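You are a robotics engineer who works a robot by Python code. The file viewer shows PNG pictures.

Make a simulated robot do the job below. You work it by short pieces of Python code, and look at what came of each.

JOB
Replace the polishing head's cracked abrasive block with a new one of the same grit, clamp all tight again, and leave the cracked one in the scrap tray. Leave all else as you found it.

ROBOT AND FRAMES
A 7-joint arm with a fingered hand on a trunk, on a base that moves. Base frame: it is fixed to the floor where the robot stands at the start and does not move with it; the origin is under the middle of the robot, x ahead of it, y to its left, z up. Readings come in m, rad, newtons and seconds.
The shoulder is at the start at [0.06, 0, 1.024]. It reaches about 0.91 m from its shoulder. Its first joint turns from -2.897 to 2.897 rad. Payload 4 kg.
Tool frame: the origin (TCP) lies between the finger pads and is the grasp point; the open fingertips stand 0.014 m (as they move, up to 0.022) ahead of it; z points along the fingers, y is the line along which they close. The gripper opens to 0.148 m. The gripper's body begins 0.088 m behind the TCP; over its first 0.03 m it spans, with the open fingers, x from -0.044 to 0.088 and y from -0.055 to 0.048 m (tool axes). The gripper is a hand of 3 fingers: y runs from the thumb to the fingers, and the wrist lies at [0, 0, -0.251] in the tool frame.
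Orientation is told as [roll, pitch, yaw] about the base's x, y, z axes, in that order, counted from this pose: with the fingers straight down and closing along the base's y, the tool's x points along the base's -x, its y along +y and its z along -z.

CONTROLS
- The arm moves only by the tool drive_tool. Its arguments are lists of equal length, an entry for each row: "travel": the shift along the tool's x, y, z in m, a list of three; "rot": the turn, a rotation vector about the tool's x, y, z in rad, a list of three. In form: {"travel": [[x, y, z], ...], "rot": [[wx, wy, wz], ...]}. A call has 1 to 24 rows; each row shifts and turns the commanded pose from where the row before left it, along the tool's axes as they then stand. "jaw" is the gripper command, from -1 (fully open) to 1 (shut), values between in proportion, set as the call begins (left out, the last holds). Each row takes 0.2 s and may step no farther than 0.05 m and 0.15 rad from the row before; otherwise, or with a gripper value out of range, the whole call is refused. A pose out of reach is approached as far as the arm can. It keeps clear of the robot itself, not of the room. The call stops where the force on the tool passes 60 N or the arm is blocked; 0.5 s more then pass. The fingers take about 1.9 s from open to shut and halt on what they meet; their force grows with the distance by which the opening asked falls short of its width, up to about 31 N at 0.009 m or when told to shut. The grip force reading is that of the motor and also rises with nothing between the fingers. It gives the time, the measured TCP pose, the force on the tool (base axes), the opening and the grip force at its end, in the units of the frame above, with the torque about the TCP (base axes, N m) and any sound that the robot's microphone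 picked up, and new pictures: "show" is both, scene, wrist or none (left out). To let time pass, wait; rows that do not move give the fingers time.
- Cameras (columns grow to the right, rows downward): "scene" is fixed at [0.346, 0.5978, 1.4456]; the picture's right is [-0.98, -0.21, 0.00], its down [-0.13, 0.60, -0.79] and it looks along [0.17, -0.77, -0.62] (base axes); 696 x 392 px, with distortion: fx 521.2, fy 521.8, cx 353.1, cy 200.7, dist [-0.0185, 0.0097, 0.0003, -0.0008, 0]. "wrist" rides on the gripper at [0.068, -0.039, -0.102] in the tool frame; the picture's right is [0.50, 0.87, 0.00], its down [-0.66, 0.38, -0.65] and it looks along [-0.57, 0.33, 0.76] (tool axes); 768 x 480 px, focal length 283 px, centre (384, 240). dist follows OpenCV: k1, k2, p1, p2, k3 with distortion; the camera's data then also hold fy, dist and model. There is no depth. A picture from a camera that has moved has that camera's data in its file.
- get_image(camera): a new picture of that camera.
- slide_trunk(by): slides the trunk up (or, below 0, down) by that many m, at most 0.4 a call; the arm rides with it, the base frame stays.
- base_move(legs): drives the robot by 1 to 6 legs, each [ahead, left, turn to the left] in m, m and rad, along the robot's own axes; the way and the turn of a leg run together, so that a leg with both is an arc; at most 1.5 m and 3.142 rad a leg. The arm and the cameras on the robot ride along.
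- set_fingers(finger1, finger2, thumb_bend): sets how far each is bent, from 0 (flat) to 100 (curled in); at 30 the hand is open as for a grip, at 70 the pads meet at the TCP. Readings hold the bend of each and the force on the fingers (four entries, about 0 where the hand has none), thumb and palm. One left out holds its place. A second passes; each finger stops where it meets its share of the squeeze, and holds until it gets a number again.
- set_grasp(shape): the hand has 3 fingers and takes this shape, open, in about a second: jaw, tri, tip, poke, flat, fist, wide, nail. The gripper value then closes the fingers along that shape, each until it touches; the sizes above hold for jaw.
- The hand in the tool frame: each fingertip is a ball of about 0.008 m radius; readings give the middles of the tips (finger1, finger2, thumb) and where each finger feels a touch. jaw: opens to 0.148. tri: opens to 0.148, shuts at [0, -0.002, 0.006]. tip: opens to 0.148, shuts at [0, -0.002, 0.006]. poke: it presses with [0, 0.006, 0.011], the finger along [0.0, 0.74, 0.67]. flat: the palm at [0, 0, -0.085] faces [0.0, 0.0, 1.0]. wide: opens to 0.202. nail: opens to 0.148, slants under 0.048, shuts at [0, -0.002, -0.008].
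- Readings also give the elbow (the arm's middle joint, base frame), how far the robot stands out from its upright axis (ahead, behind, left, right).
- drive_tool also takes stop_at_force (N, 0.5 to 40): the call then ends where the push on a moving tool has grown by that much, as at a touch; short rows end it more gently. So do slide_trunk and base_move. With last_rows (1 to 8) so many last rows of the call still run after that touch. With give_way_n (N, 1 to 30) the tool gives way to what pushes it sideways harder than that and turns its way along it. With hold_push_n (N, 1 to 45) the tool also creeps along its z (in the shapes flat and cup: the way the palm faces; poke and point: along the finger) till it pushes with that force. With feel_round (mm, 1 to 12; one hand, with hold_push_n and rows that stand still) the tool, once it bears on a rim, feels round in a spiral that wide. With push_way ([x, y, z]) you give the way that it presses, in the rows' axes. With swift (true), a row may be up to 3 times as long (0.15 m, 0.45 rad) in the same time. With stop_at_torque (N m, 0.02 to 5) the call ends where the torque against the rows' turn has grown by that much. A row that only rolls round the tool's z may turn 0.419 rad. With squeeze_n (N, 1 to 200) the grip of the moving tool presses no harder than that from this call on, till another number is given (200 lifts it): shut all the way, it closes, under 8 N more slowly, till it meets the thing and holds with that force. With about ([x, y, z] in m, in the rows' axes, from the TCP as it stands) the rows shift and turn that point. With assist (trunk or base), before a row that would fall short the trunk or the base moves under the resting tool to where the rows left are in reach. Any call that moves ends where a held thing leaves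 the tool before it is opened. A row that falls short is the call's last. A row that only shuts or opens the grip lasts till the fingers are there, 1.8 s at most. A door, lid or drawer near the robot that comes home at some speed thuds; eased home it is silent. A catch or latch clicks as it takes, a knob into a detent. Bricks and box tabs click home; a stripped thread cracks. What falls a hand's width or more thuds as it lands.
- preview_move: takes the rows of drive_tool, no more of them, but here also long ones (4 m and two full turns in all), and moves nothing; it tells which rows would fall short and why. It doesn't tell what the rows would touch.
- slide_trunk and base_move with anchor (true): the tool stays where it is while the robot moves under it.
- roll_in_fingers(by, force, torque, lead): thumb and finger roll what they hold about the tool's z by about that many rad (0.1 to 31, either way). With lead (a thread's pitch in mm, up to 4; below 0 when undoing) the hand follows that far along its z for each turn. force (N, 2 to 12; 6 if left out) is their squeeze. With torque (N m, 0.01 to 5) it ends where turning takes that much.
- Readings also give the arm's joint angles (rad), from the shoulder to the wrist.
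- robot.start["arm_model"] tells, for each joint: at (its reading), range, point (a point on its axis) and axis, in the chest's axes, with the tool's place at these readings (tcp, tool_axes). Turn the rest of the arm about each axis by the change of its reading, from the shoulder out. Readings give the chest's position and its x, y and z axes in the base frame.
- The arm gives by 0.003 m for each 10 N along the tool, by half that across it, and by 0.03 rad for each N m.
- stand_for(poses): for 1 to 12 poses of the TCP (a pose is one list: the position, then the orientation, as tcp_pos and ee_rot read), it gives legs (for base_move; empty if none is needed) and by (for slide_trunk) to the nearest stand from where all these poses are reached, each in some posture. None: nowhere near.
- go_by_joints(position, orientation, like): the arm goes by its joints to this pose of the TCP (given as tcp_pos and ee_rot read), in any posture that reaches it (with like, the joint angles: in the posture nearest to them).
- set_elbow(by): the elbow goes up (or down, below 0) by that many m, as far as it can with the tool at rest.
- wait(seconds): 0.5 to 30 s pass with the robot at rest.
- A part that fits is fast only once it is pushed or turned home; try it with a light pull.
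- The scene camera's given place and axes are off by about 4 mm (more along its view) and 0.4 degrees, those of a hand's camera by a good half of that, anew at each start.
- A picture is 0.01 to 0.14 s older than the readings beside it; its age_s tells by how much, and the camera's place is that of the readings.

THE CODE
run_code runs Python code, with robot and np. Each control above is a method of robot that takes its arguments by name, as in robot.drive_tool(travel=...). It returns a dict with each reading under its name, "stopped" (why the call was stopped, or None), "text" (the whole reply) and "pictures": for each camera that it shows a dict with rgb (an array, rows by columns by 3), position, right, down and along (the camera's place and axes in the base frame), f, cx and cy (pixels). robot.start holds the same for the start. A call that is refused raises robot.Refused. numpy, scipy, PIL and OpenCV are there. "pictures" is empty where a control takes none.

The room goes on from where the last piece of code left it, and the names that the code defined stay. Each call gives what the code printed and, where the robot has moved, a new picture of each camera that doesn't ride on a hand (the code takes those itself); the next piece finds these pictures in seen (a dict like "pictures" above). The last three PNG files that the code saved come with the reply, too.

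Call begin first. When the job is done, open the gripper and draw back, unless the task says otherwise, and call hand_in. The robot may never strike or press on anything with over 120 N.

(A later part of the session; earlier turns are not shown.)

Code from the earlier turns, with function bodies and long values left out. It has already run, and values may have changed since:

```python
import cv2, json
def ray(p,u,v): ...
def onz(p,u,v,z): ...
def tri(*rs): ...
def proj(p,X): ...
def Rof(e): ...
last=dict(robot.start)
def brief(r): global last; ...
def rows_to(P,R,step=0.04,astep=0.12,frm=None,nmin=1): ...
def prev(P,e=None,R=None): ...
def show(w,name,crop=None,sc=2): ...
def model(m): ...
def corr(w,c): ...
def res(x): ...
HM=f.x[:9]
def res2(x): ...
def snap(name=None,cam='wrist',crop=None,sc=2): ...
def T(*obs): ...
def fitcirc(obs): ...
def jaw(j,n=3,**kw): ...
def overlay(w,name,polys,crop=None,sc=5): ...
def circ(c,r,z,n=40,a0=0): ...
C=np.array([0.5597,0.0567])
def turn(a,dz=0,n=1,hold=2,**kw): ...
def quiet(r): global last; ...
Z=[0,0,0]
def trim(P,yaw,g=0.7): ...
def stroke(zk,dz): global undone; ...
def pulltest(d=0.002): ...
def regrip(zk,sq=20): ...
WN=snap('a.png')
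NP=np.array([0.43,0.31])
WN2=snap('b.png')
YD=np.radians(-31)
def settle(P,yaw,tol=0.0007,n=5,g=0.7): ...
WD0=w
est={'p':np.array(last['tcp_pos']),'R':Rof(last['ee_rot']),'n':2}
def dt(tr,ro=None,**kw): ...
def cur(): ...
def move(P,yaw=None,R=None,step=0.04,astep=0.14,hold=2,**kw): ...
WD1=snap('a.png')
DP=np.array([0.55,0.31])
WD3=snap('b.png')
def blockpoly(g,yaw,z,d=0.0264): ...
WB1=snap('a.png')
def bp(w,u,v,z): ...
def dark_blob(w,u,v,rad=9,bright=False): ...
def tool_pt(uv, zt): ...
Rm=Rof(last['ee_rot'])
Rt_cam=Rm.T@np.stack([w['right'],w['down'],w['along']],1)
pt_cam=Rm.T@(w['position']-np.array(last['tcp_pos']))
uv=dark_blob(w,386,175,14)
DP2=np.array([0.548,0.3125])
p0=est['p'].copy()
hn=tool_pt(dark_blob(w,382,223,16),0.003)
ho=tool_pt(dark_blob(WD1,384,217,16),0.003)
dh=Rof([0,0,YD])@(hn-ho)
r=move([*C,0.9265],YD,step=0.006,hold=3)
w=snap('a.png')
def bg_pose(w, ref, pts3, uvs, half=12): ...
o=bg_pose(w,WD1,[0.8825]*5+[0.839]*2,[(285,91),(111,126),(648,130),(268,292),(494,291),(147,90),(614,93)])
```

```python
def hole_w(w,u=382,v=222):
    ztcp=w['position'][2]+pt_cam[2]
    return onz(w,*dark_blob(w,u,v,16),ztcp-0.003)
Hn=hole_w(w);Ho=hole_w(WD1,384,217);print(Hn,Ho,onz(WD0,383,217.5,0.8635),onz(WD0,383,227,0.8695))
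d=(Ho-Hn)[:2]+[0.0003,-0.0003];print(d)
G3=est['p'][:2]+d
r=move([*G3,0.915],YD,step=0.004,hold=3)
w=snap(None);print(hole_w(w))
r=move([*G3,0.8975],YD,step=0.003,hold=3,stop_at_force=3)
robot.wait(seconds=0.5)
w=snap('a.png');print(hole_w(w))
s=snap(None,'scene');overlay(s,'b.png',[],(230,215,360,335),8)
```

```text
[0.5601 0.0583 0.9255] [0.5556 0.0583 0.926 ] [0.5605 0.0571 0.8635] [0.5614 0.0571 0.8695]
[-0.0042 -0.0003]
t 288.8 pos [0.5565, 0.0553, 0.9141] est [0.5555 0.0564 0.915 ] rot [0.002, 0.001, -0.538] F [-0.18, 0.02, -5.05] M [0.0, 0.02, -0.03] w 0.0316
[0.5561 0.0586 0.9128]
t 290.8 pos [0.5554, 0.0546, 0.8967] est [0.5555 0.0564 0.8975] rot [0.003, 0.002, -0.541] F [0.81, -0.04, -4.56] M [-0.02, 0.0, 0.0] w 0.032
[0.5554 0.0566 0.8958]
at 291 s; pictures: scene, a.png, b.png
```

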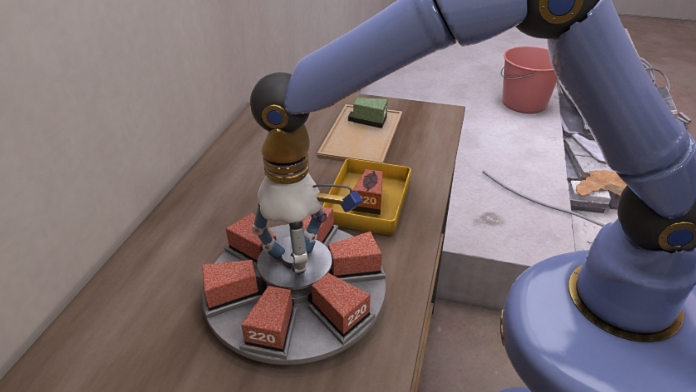

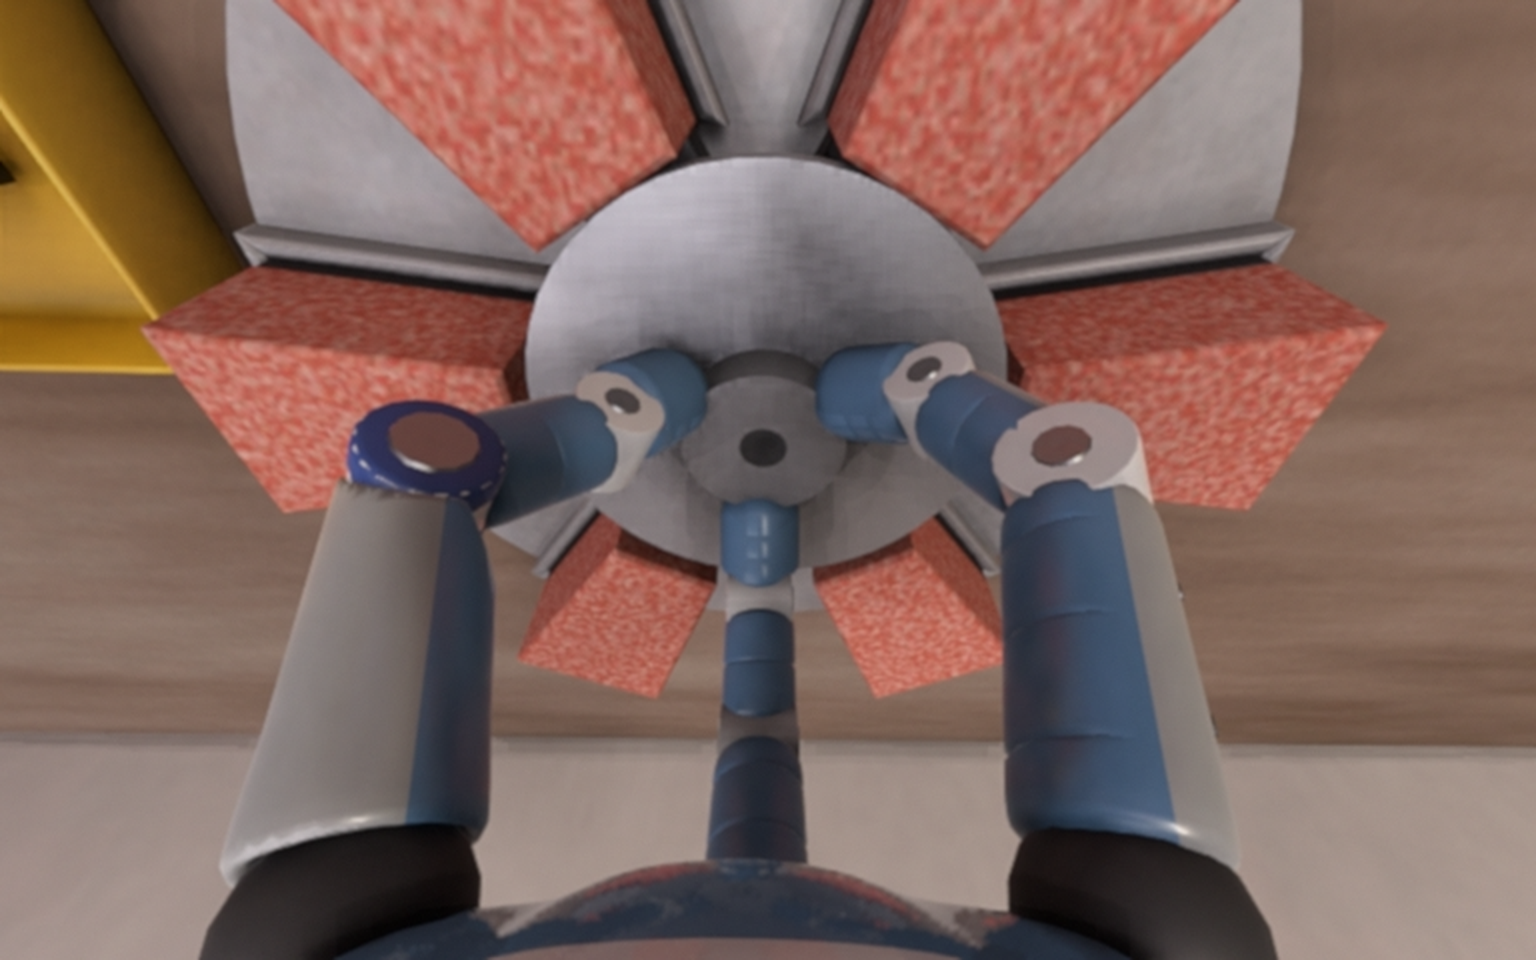

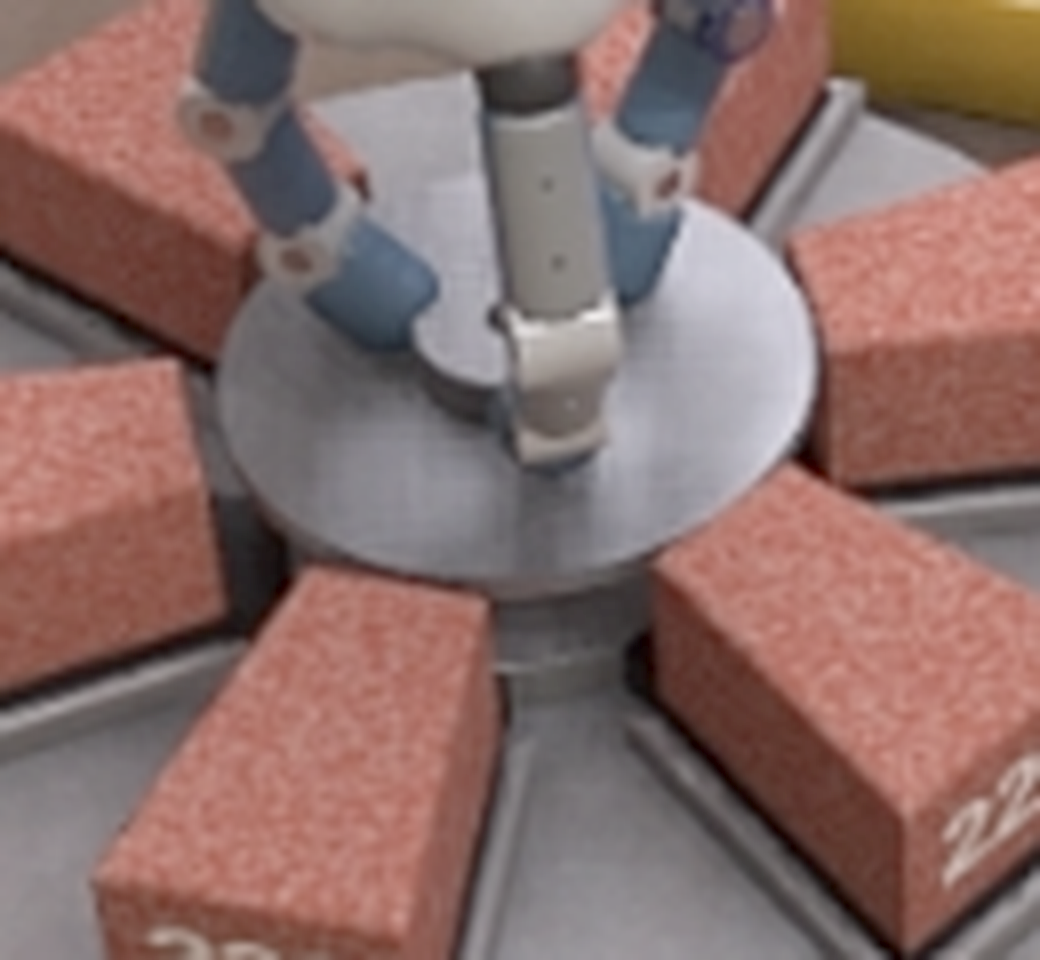

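```python
pt_cam=np.array([0.0698,-0.0371,-0.1027])
G3=est['p'][:2]+[0.0027,0.0003]
r=move([*G3,0.8975],YD,step=0.002,hold=3)
robot.wait(seconds=0.5)
w=snap(None);print(hole_w(w),w['position'])
zt=w['position'][2]+pt_cam[2]
PM=model(HM)
bl=[(PM[4*k:4*k+4][[0,1,3,2]],(0,255,0)) for k in range(6)]
overlay(w,'a.png',bl+[(circ(C,0.0571,zt-0.0145),(255,255,0)),(circ(C,0.005,zt-0.0025),(255,255,0))],(230,60,540,320),4)
s=snap(None,'scene');overlay(s,'b.png',bl+[(circ(C,0.0571,zt-0.0145),(255,255,0))],(245,225,345,305),11)
overlay(WD0,'c.png',bl+[(circ(C,0.0571,0.8516),(255,255,0)),(circ(C,0.005,0.8635),(255,255,0))],(230,60,540,320),4)
```

```text
t 292.4 pos [0.558, 0.0571, 0.8976] est [0.5582 0.0567 0.8975] rot [0.001, 0.002, -0.54] F [0.13, -0.36, -4.66] M [-0.02, 0.03, 0.01] w 0.032
[0.5606 0.0578 0.8932] [0.4795 0.0603 0.9989]
at 293 s; pictures: scene, a.png, b.png, c.png
```

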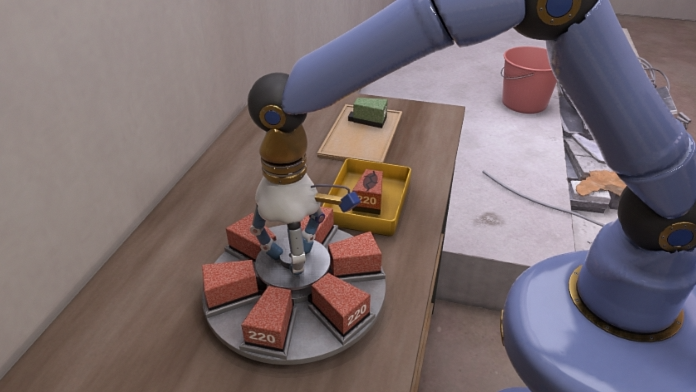

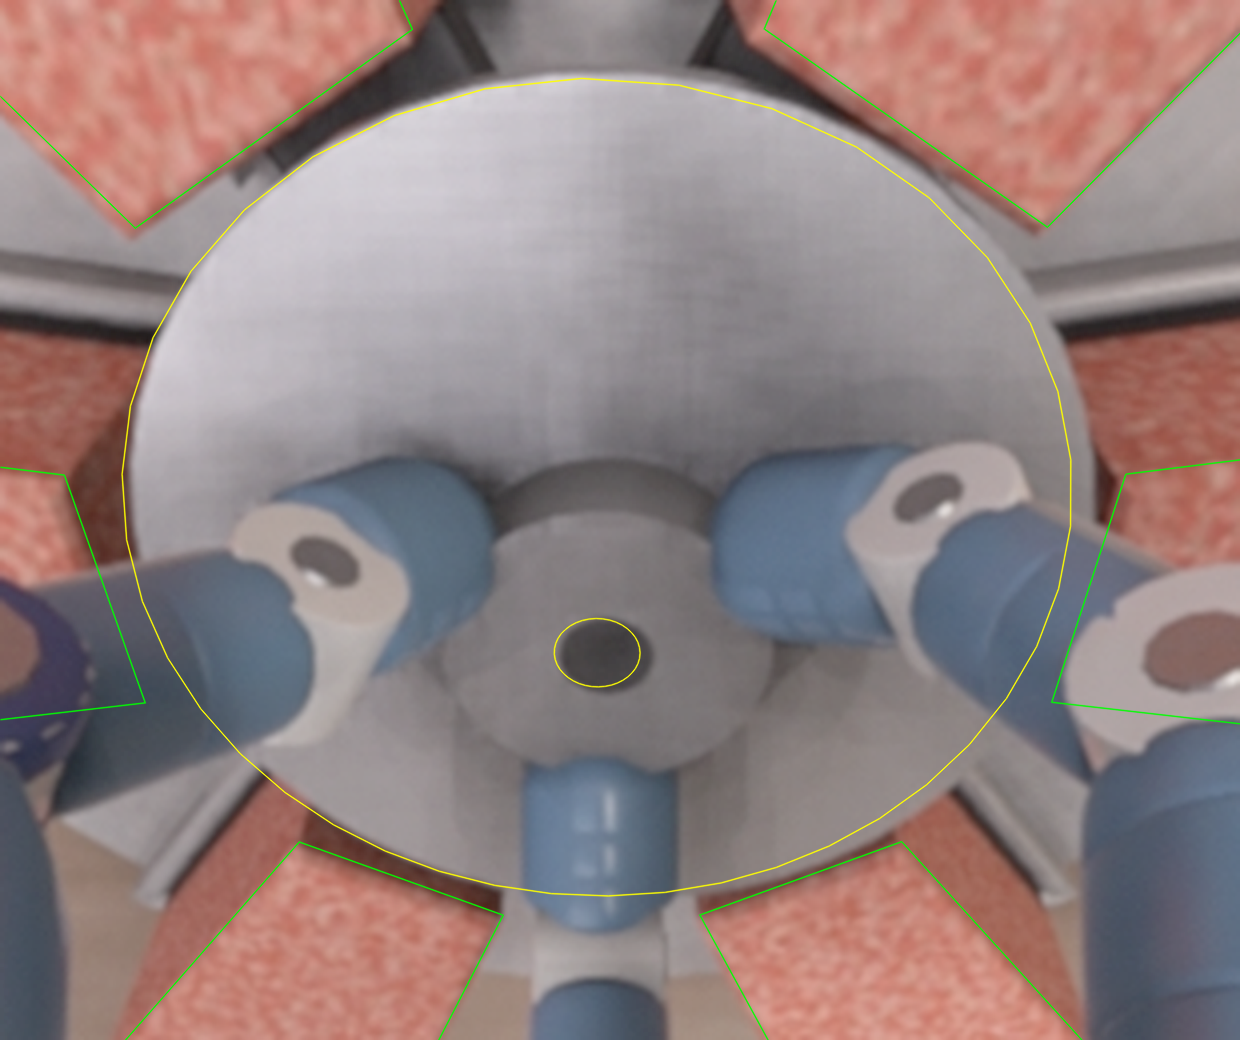

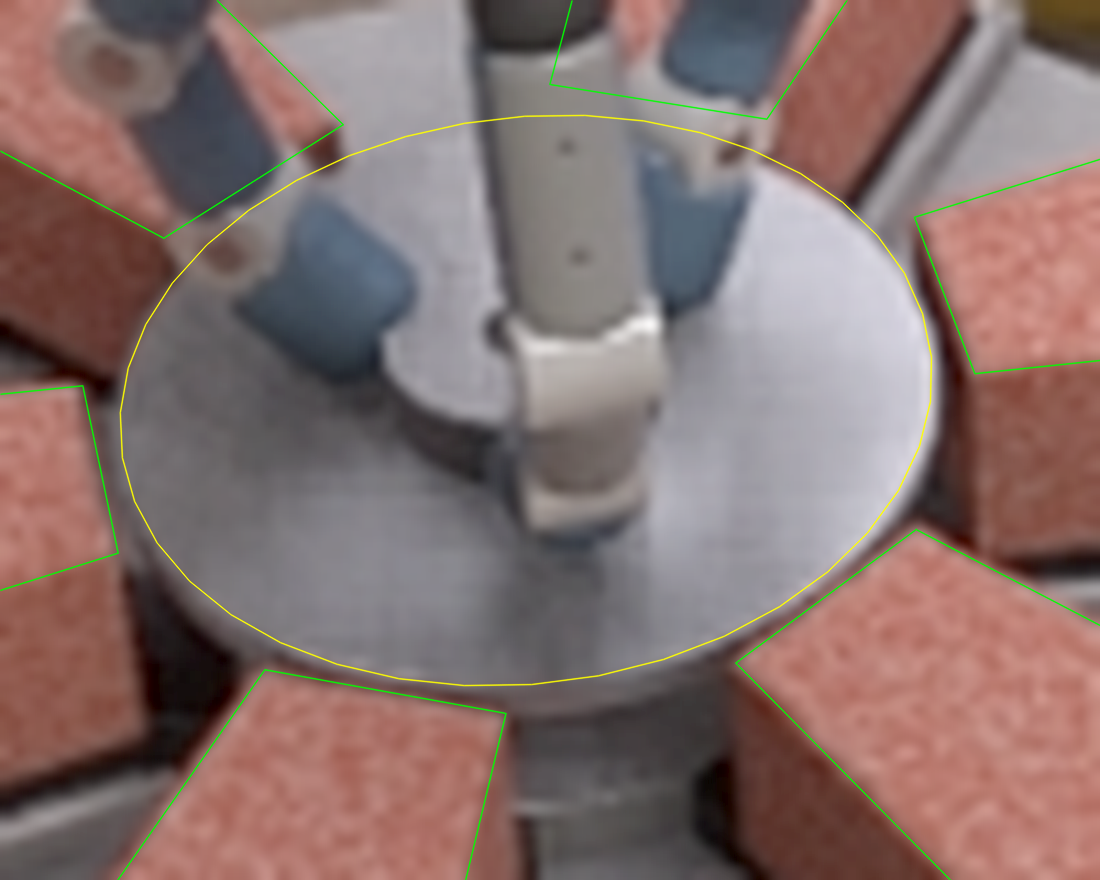

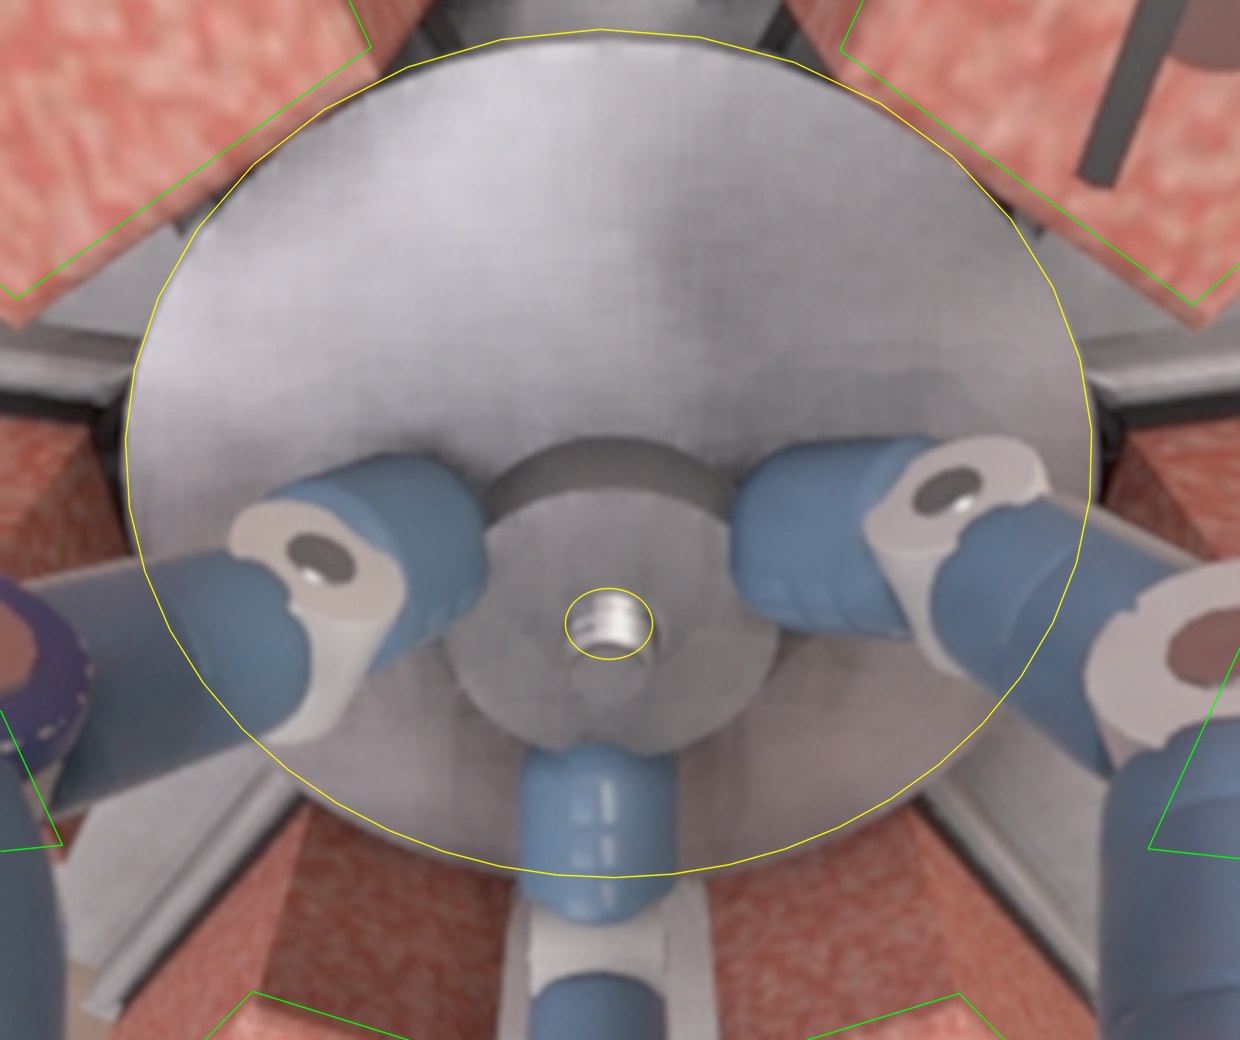

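```python
G3=est['p'][:2]+[0.0005,-0.0012]
r=move([*G3,0.894],YD,step=0.002,hold=3)
w=snap(None);print(hole_w(w))
r=move([*G3,0.884],YD,step=0.001,hold=0,stop_at_force=4)
r=dt([Z]*3);brief(r);print(r['mean force'])
w=snap('a.png');print(hole_w(w))
```

```text
t 294.1 pos [0.5596, 0.0541, 0.8943] est [0.5587 0.0555 0.894 ] rot [0.001, 0.003, -0.541] F [-0.16, 0.07, -4.64] M [0.03, 0.03, 0.0] w 0.0313
[0.5614 0.0563 0.89  ]
t 296.4 pos [0.5607, 0.0564, 0.8841] est [0.5587 0.0555 0.884 ] rot [0.0, 0.003, -0.541] F [-1.0, -0.9, -5.3] M [0.01, 0.01, 0.01] w 0.0313
t 297.1 stop None pos [0.5607, 0.0563, 0.8841] rot [0.0, 0.003, -0.541] F [-0.3, -0.1, -5.2] M [0.0, 0.06, -0.01] w 0.0313 ff 24.3
[-0.98, -0.1, -4.63]
[0.5615 0.0564 0.8804]
at 297 s; pictures: scene, a.png
```

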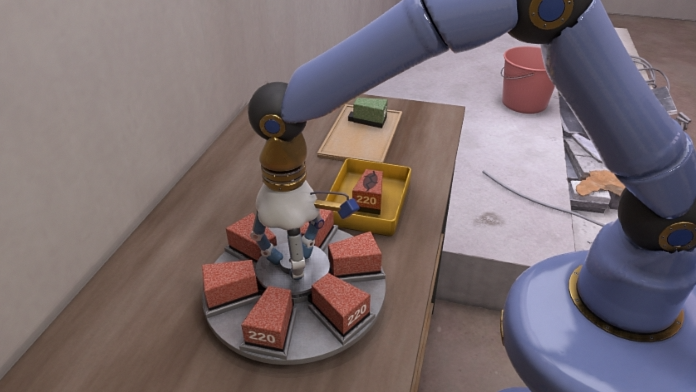

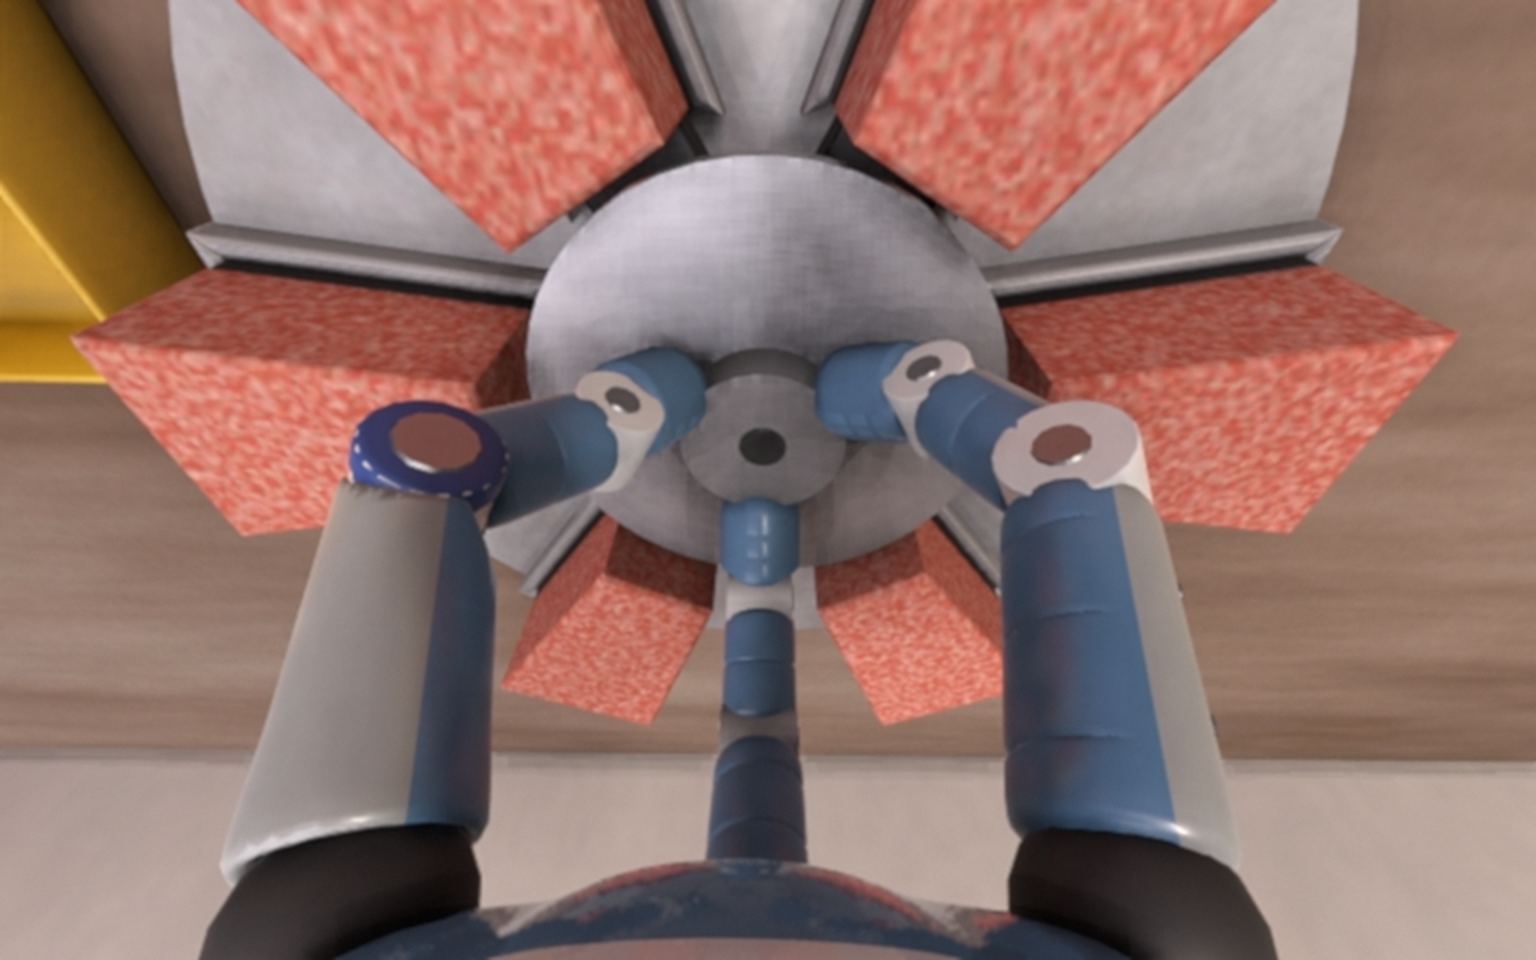

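```python
G3=G3+[-0.0004,0]
r=move([*G3,0.861],YD,step=0.001,hold=0,stop_at_force=6)
r=dt([Z]*3);brief(r);print(r['mean force'])
w=snap('a.png')
```

```text
STOP stopped in row 21: the force on the tool changed by as much as was asked; the commanded pose now lies on the row's line, as far along as the tool got
t 301.9 pos [0.5593, 0.0551, 0.8656] est [0.5585 0.0554 0.8656] rot [-0.002, 0.002, -0.538] F [-0.3, -0.1, -3.1] M [-0.08, -0.03, -0.01] w 0.0318
t 302.5 stop None pos [0.5594, 0.0551, 0.8658] rot [0.0, 0.001, -0.543] F [-0.2, 0.2, -3.7] M [-0.05, 0.03, -0.01] w 0.0318 ff 24.0
[-0.11, -0.27, -3.56]
at 303 s; pictures: scene, a.png
```

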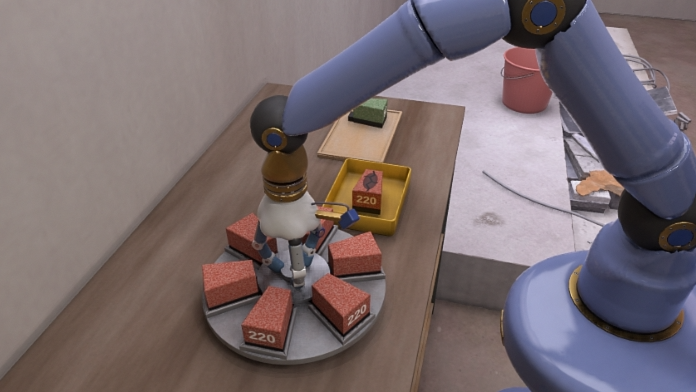

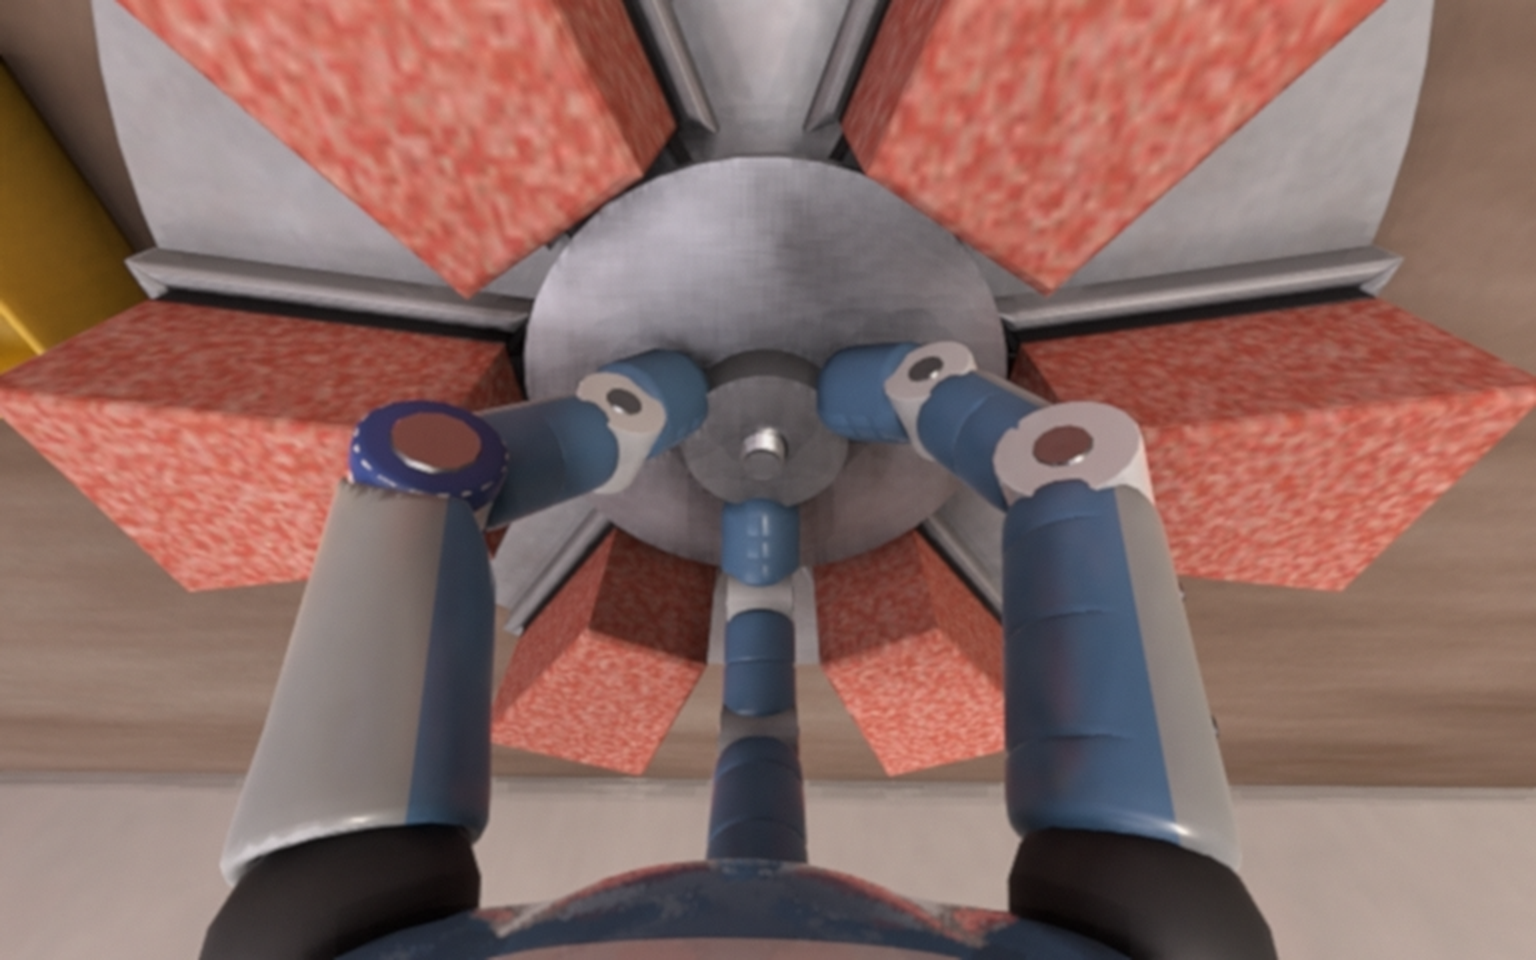

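```python
r=dt([[0,0,0.001],[0,0,0.001]]+[Z]*3);brief(r);print(r['mean force'])
r=dt([[0,0,-0.0008]]+[Z]*2)
r=dt([Z]*4,jaw=0.28)
r=move([*est['p'][:2],0.91],step=0.008)
r=move([*C,0.9356],0.518)
robot.wait(seconds=0.5)
WC=snap(None)
overlay(WC,'a.png',[],(280,30,490,200),5);overlay(WN,'b.png',[],(280,30,490,200),5)
s=snap(None,'scene');overlay(s,'c.png',[],(250,215,340,305),10)
```

```text
t 303.6 stop None pos [0.5591, 0.0551, 0.8652] rot [0.0, 0.001, -0.543] F [-0.7, -0.5, 2.2] M [-0.03, -0.02, -0.03] w 0.0318 ff 24.2
[0.2, 0.04, 2.38]
t 308.2 pos [0.5588, 0.0558, 0.9101] est [0.5588 0.0555 0.91  ] rot [0.001, 0.001, -0.54] F [-0.06, 0.13, 0.34] M [0.01, 0.02, 0.02] w 0.0529
t 310.4 pos [0.5597, 0.0565, 0.9354] est [0.5597 0.0567 0.9356] rot [0.001, -0.001, 0.521] F [-0.07, 0.0, 0.29] M [0.03, 0.02, -0.02] w 0.0529
at 311 s; pictures: scene, a.png, b.png, c.png
```

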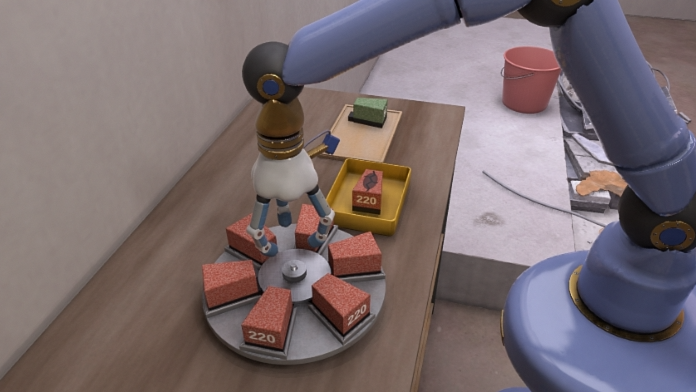

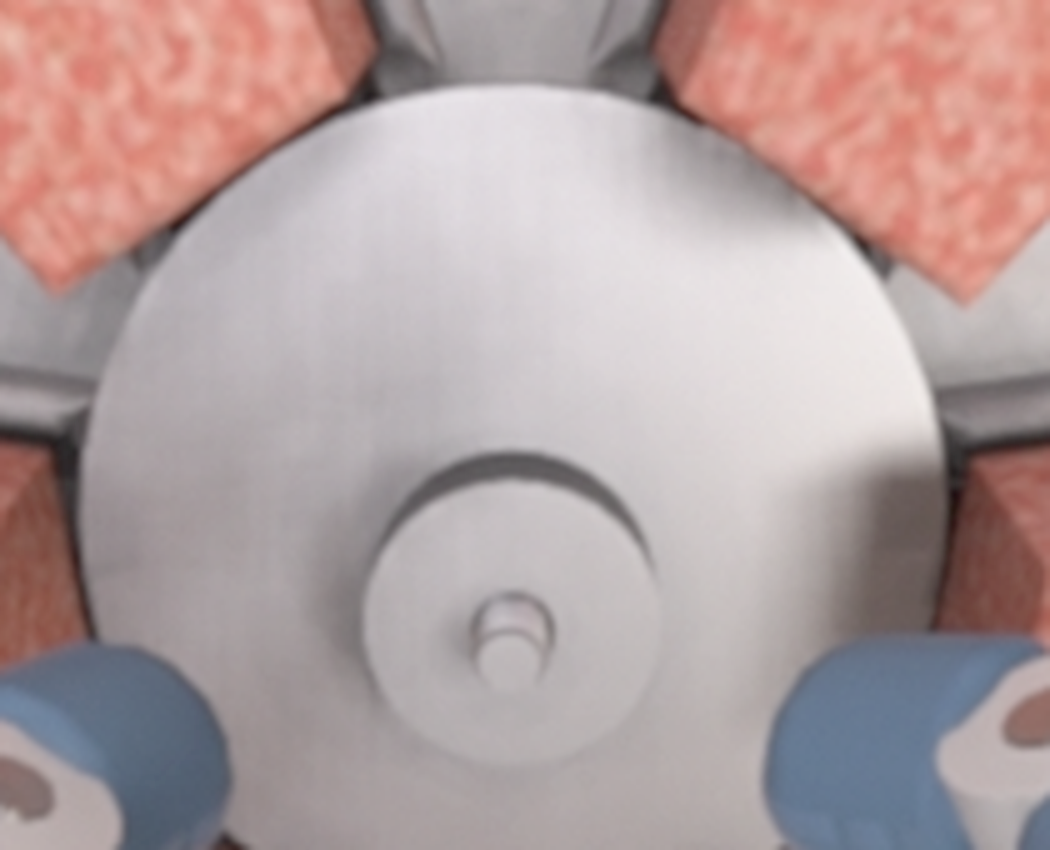

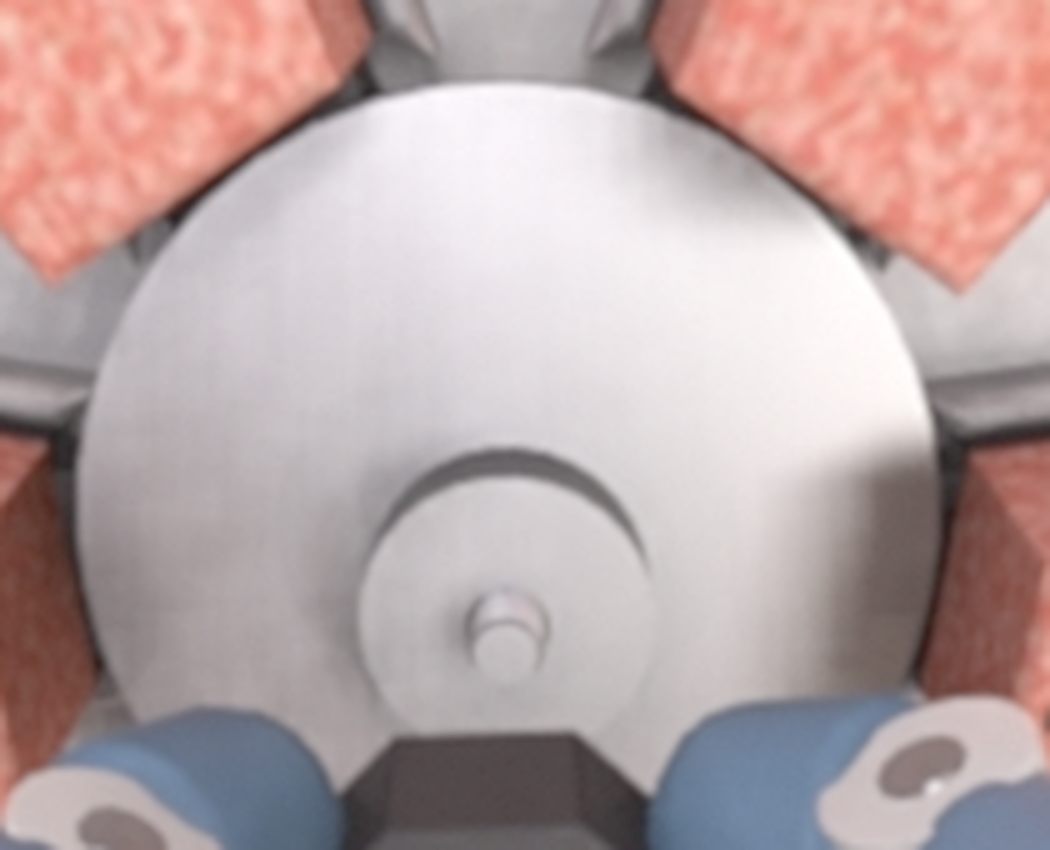

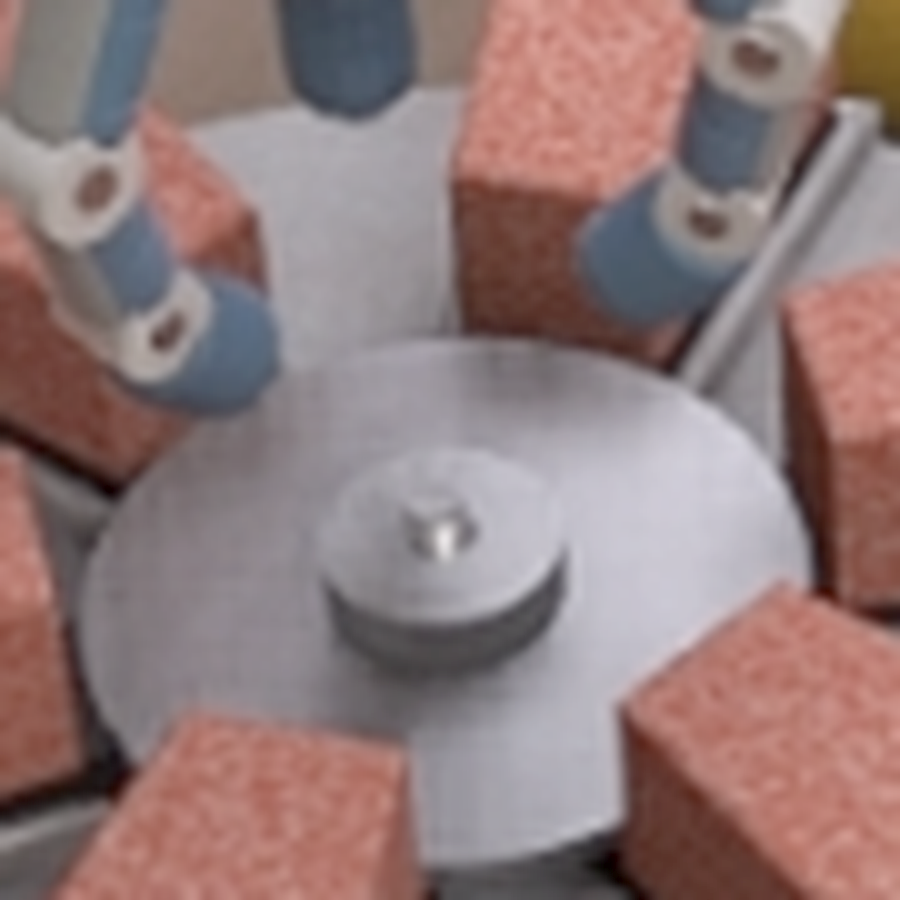

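```python
r=move([*NP,0.9356],0.0)
r=move([*NP,0.85],0.0,step=0.02)
r=move([*NP,0.835],0.0,step=0.008,hold=3)
robot.wait(seconds=0.5)
w=snap('a.png')
q=proj(w,[*NP,0.8155])[0];uv=dark_blob(w,*q,13);print(q,uv,onz(w,*uv,0.8155),w['position'])
print(onz(WN2,*dark_blob(WN2,378,184,13),0.8155))
```

```text
t 313.0 pos [0.4291, 0.3089, 0.9356] est [0.4298 0.3098 0.9356] rot [0.002, 0.001, 0.007] F [0.18, 0.45, 0.19] M [0.02, 0.02, -0.03] w 0.0529
t 314.5 pos [0.4293, 0.3106, 0.8507] est [0.4299 0.3101 0.8501] rot [0.004, 0.002, 0.001] F [0.22, 0.19, -0.28] M [0.0, -0.02, -0.03] w 0.0529
t 315.6 pos [0.429, 0.3101, 0.8373] est [0.4298 0.31   0.8355] rot [0.004, 0.002, 0.001] F [-0.19, 0.13, -0.14] M [-0.01, 0.0, -0.01] w 0.0529
[381.3534 199.8574] (np.float64(379.494199088024), np.float64(204.16999349507734)) [0.4328 0.3104 0.8155] [0.3608 0.2716 0.9384]
[0.4314 0.311  0.8155]
at 316 s; pictures: scene, a.png
```

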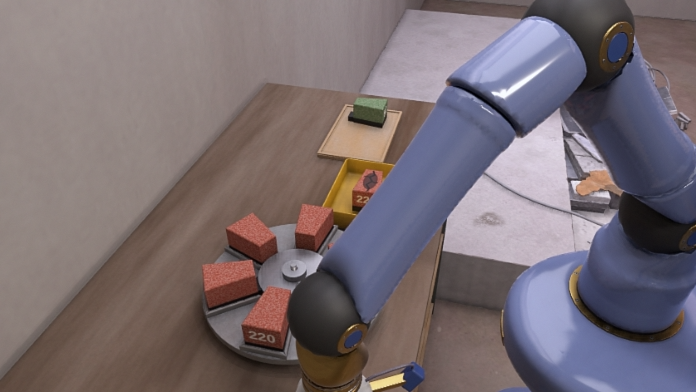

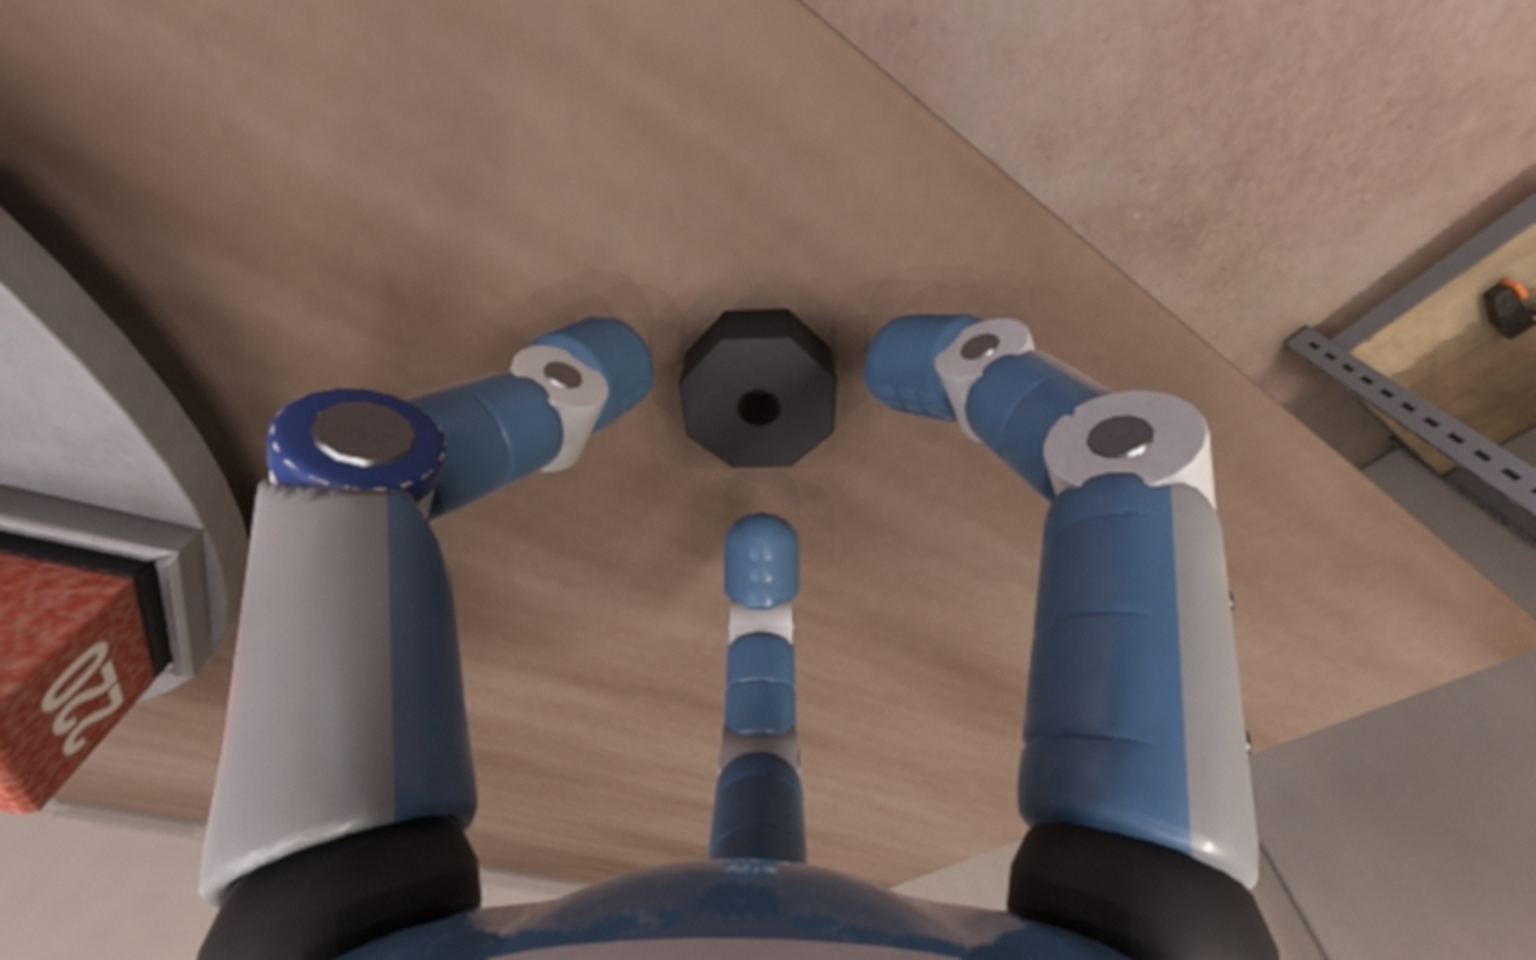

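```python
NP2=np.array([0.4317,0.3106])
r=move([*NP2,0.822],0.0,step=0.005,stop_at_force=3)
r=move([*NP2,0.810],0.0,step=0.001,hold=0,stop_at_force=2.5)
r=dt([[0,0,-0.0008]]+[Z]*3);brief(r);print(r['mean force'])
r=dt([Z]*6,jaw=1.0,squeeze_n=20);brief(r);print(r['mean force'],r['fingertips'],r.get('touch'),r['finger forces'])
w=snap(None);print(dark_blob(w,380,230,16))
p0=est['p'].copy()
r=move(p0+[0,0,0.006],step=0.002,hold=3)
r=move([*p0[:2],0.93],step=0.02,hold=3)
w=snap('a.png');uvn=dark_blob(w,380,230,16);print(uvn,tool_pt(uvn,-0.0012),dark_blob(WN,379,231,16))
```

```text
t 317.3 pos [0.4319, 0.3115, 0.8223] est [0.4317 0.3108 0.8221] rot [0.004, 0.001, 0.001] F [-0.05, -0.02, 0.02] M [0.02, 0.01, 0.01] w 0.0529
STOP stopped in row 10: the force on the tool changed by as much as was asked; the commanded pose now lies on the row's line, as far along as the tool got
t 319.8 pos [0.4312, 0.3104, 0.815] est [0.4316 0.3106 0.815 ] rot [0.004, 0.002, 0.001] F [-0.4, -0.9, 0.0] M [-0.01, 0.01, 0.01] w 0.0532
t 320.6 stop None pos [0.4315, 0.3099, 0.816] rot [0.004, 0.001, 0.001] F [0.6, -0.6, 0.1] M [0.02, -0.01, 0.01] w 0.0528 ff 0.0
[0.23, 0.38, -0.06]
t 322.8 stop None pos [0.4315, 0.3099, 0.8158] rot [0.004, 0.001, 0.001] F [-0.3, 1.0, -0.3] M [0.02, 0.03, -0.05] w 0.0341 ff 13.6
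[-0.14, 0.07, 0.22] [[0.0217, 0.0117, 0.0067], [-0.0221, 0.013, 0.0065], [-0.0003, -0.0231, 0.0054]] [[0.017, 0.0113, 0.0059], [-0.0188, 0.0109, 0.0058], [-0.0012, -0.0188, 0.0059]] [12.2, 13.5, 0.0, 0.0, 12.7, 0.0]
(np.float64(381.61703681261974), np.float64(231.3696331328185))
t 324.3 pos [0.431, 0.3104, 0.8223] est [0.4315 0.3105 0.8219] rot [0.004, 0.001, 0.001] F [0.02, -0.13, -0.58] M [0.02, 0.03, -0.02] w 0.0341
t 326.2 pos [0.4304, 0.3107, 0.9302] est [0.4314 0.3105 0.93  ] rot [0.004, 0.001, 0.001] F [-0.24, 0.0, 0.2] M [0.04, 0.03, 0.01] w 0.0338
(np.float64(381.11098833167705), np.float64(231.57788730976293)) [-0.0023  0.0026 -0.0012] (np.float64(378.87810174612684), np.float64(232.09174107507255))
at 326 s; pictures: scene, a.png
```

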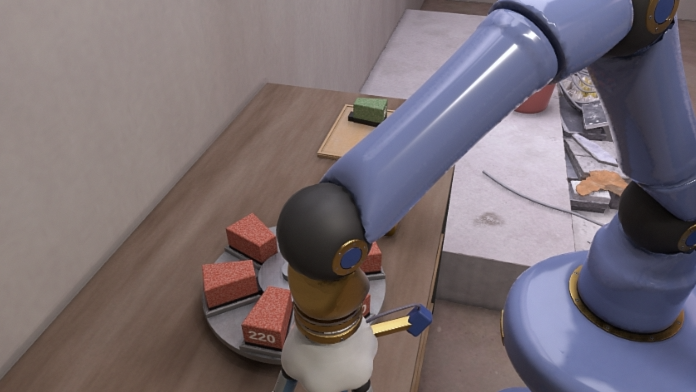

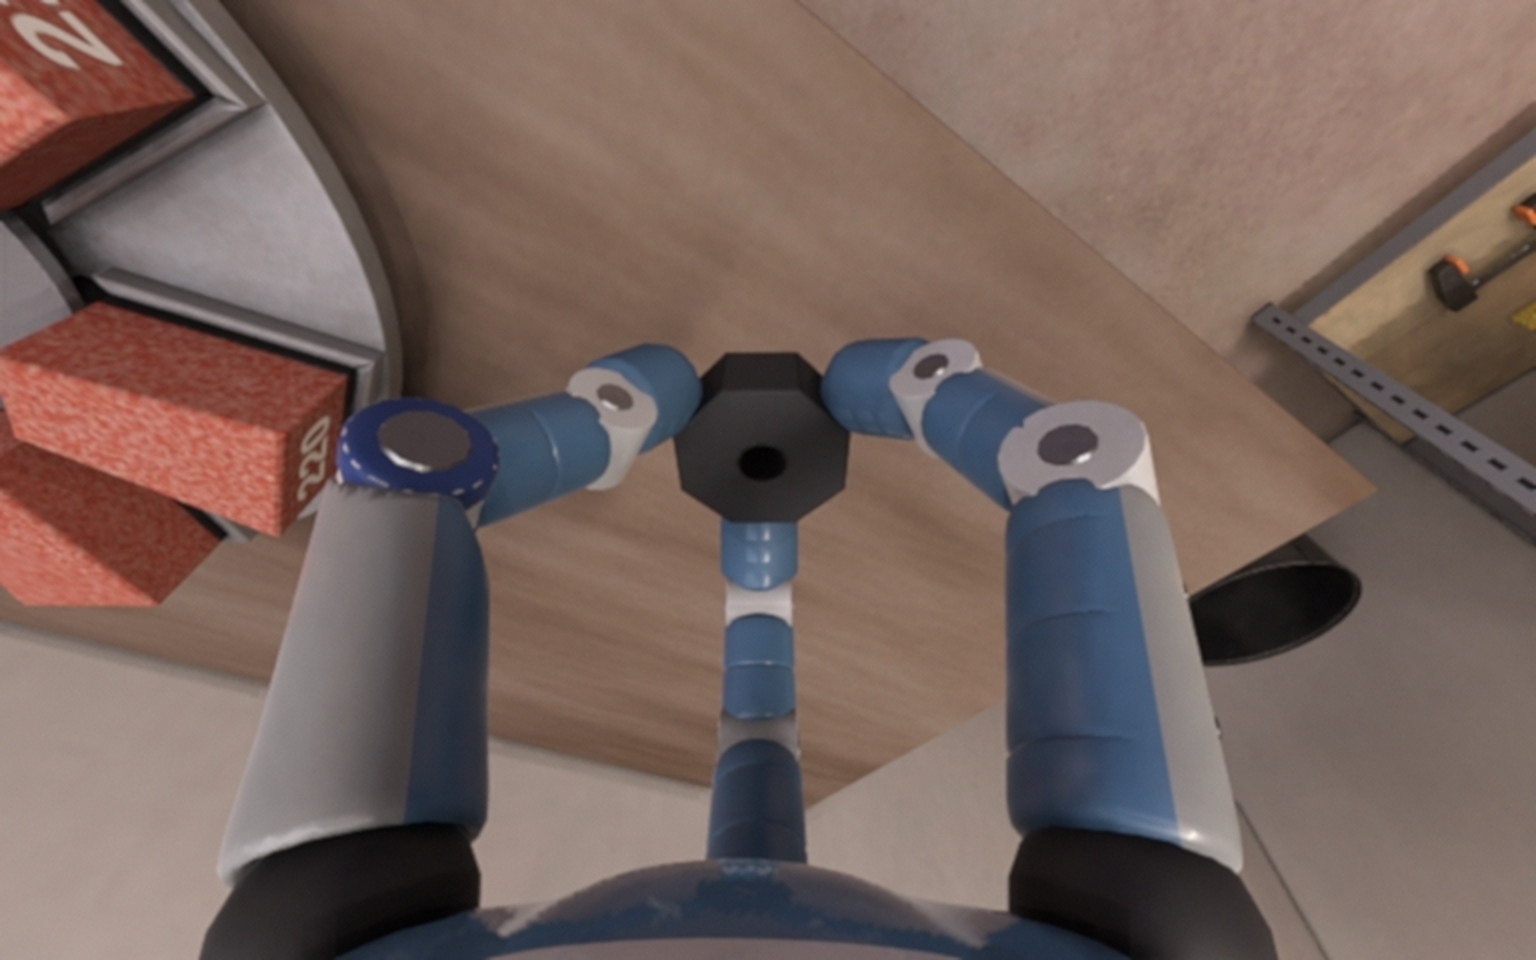

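```python
YN=0.518
r=move([*C,0.93],YN,step=0.03)
r=move([*C,0.90],YN,step=0.01)
r=move([*C,0.888],YN,step=0.004,hold=3,stop_at_force=3)
robot.wait(seconds=0.5)
w=snap(None);zt=w['position'][2]+pt_cam[2];print(zt,onz(w,*dark_blob(w,381,231,16),zt))
overlay(w,'a.png',bl+[(circ(C,0.058,0.8516),(255,255,0)),(circ(C,0.019,0.8635),(0,255,255)),(circ(C,0.005,zt),(255,255,0))],(230,50,540,310),4)
s=snap(None,'scene');overlay(s,'b.png',[(circ(C,0.019,0.8635),(0,255,255)),(circ(C,0.005,zt),(255,255,0))],(265,235,325,295),16)
```

```text
t 329.0 pos [0.5601, 0.0577, 0.9303] est [0.5598 0.0569 0.9301] rot [-0.005, 0.0, 0.518] F [0.5, -0.07, -0.56] M [-0.03, 0.02, 0.0] w 0.0351
t 330.3 pos [0.5607, 0.056, 0.8996] est [0.5599 0.0566 0.8999] rot [-0.005, 0.0, 0.516] F [-0.53, -0.16, -0.98] M [0.0, 0.0, -0.01] w 0.0351
t 331.7 pos [0.5581, 0.057, 0.8884] est [0.5594 0.0568 0.8881] rot [-0.005, 0.0, 0.516] F [-0.11, -0.03, -0.74] M [0.0, 0.0, -0.02] w 0.0351
0.8870624342479396 [0.5614 0.061  0.8871]
at 332 s; pictures: scene, a.png, b.png
```

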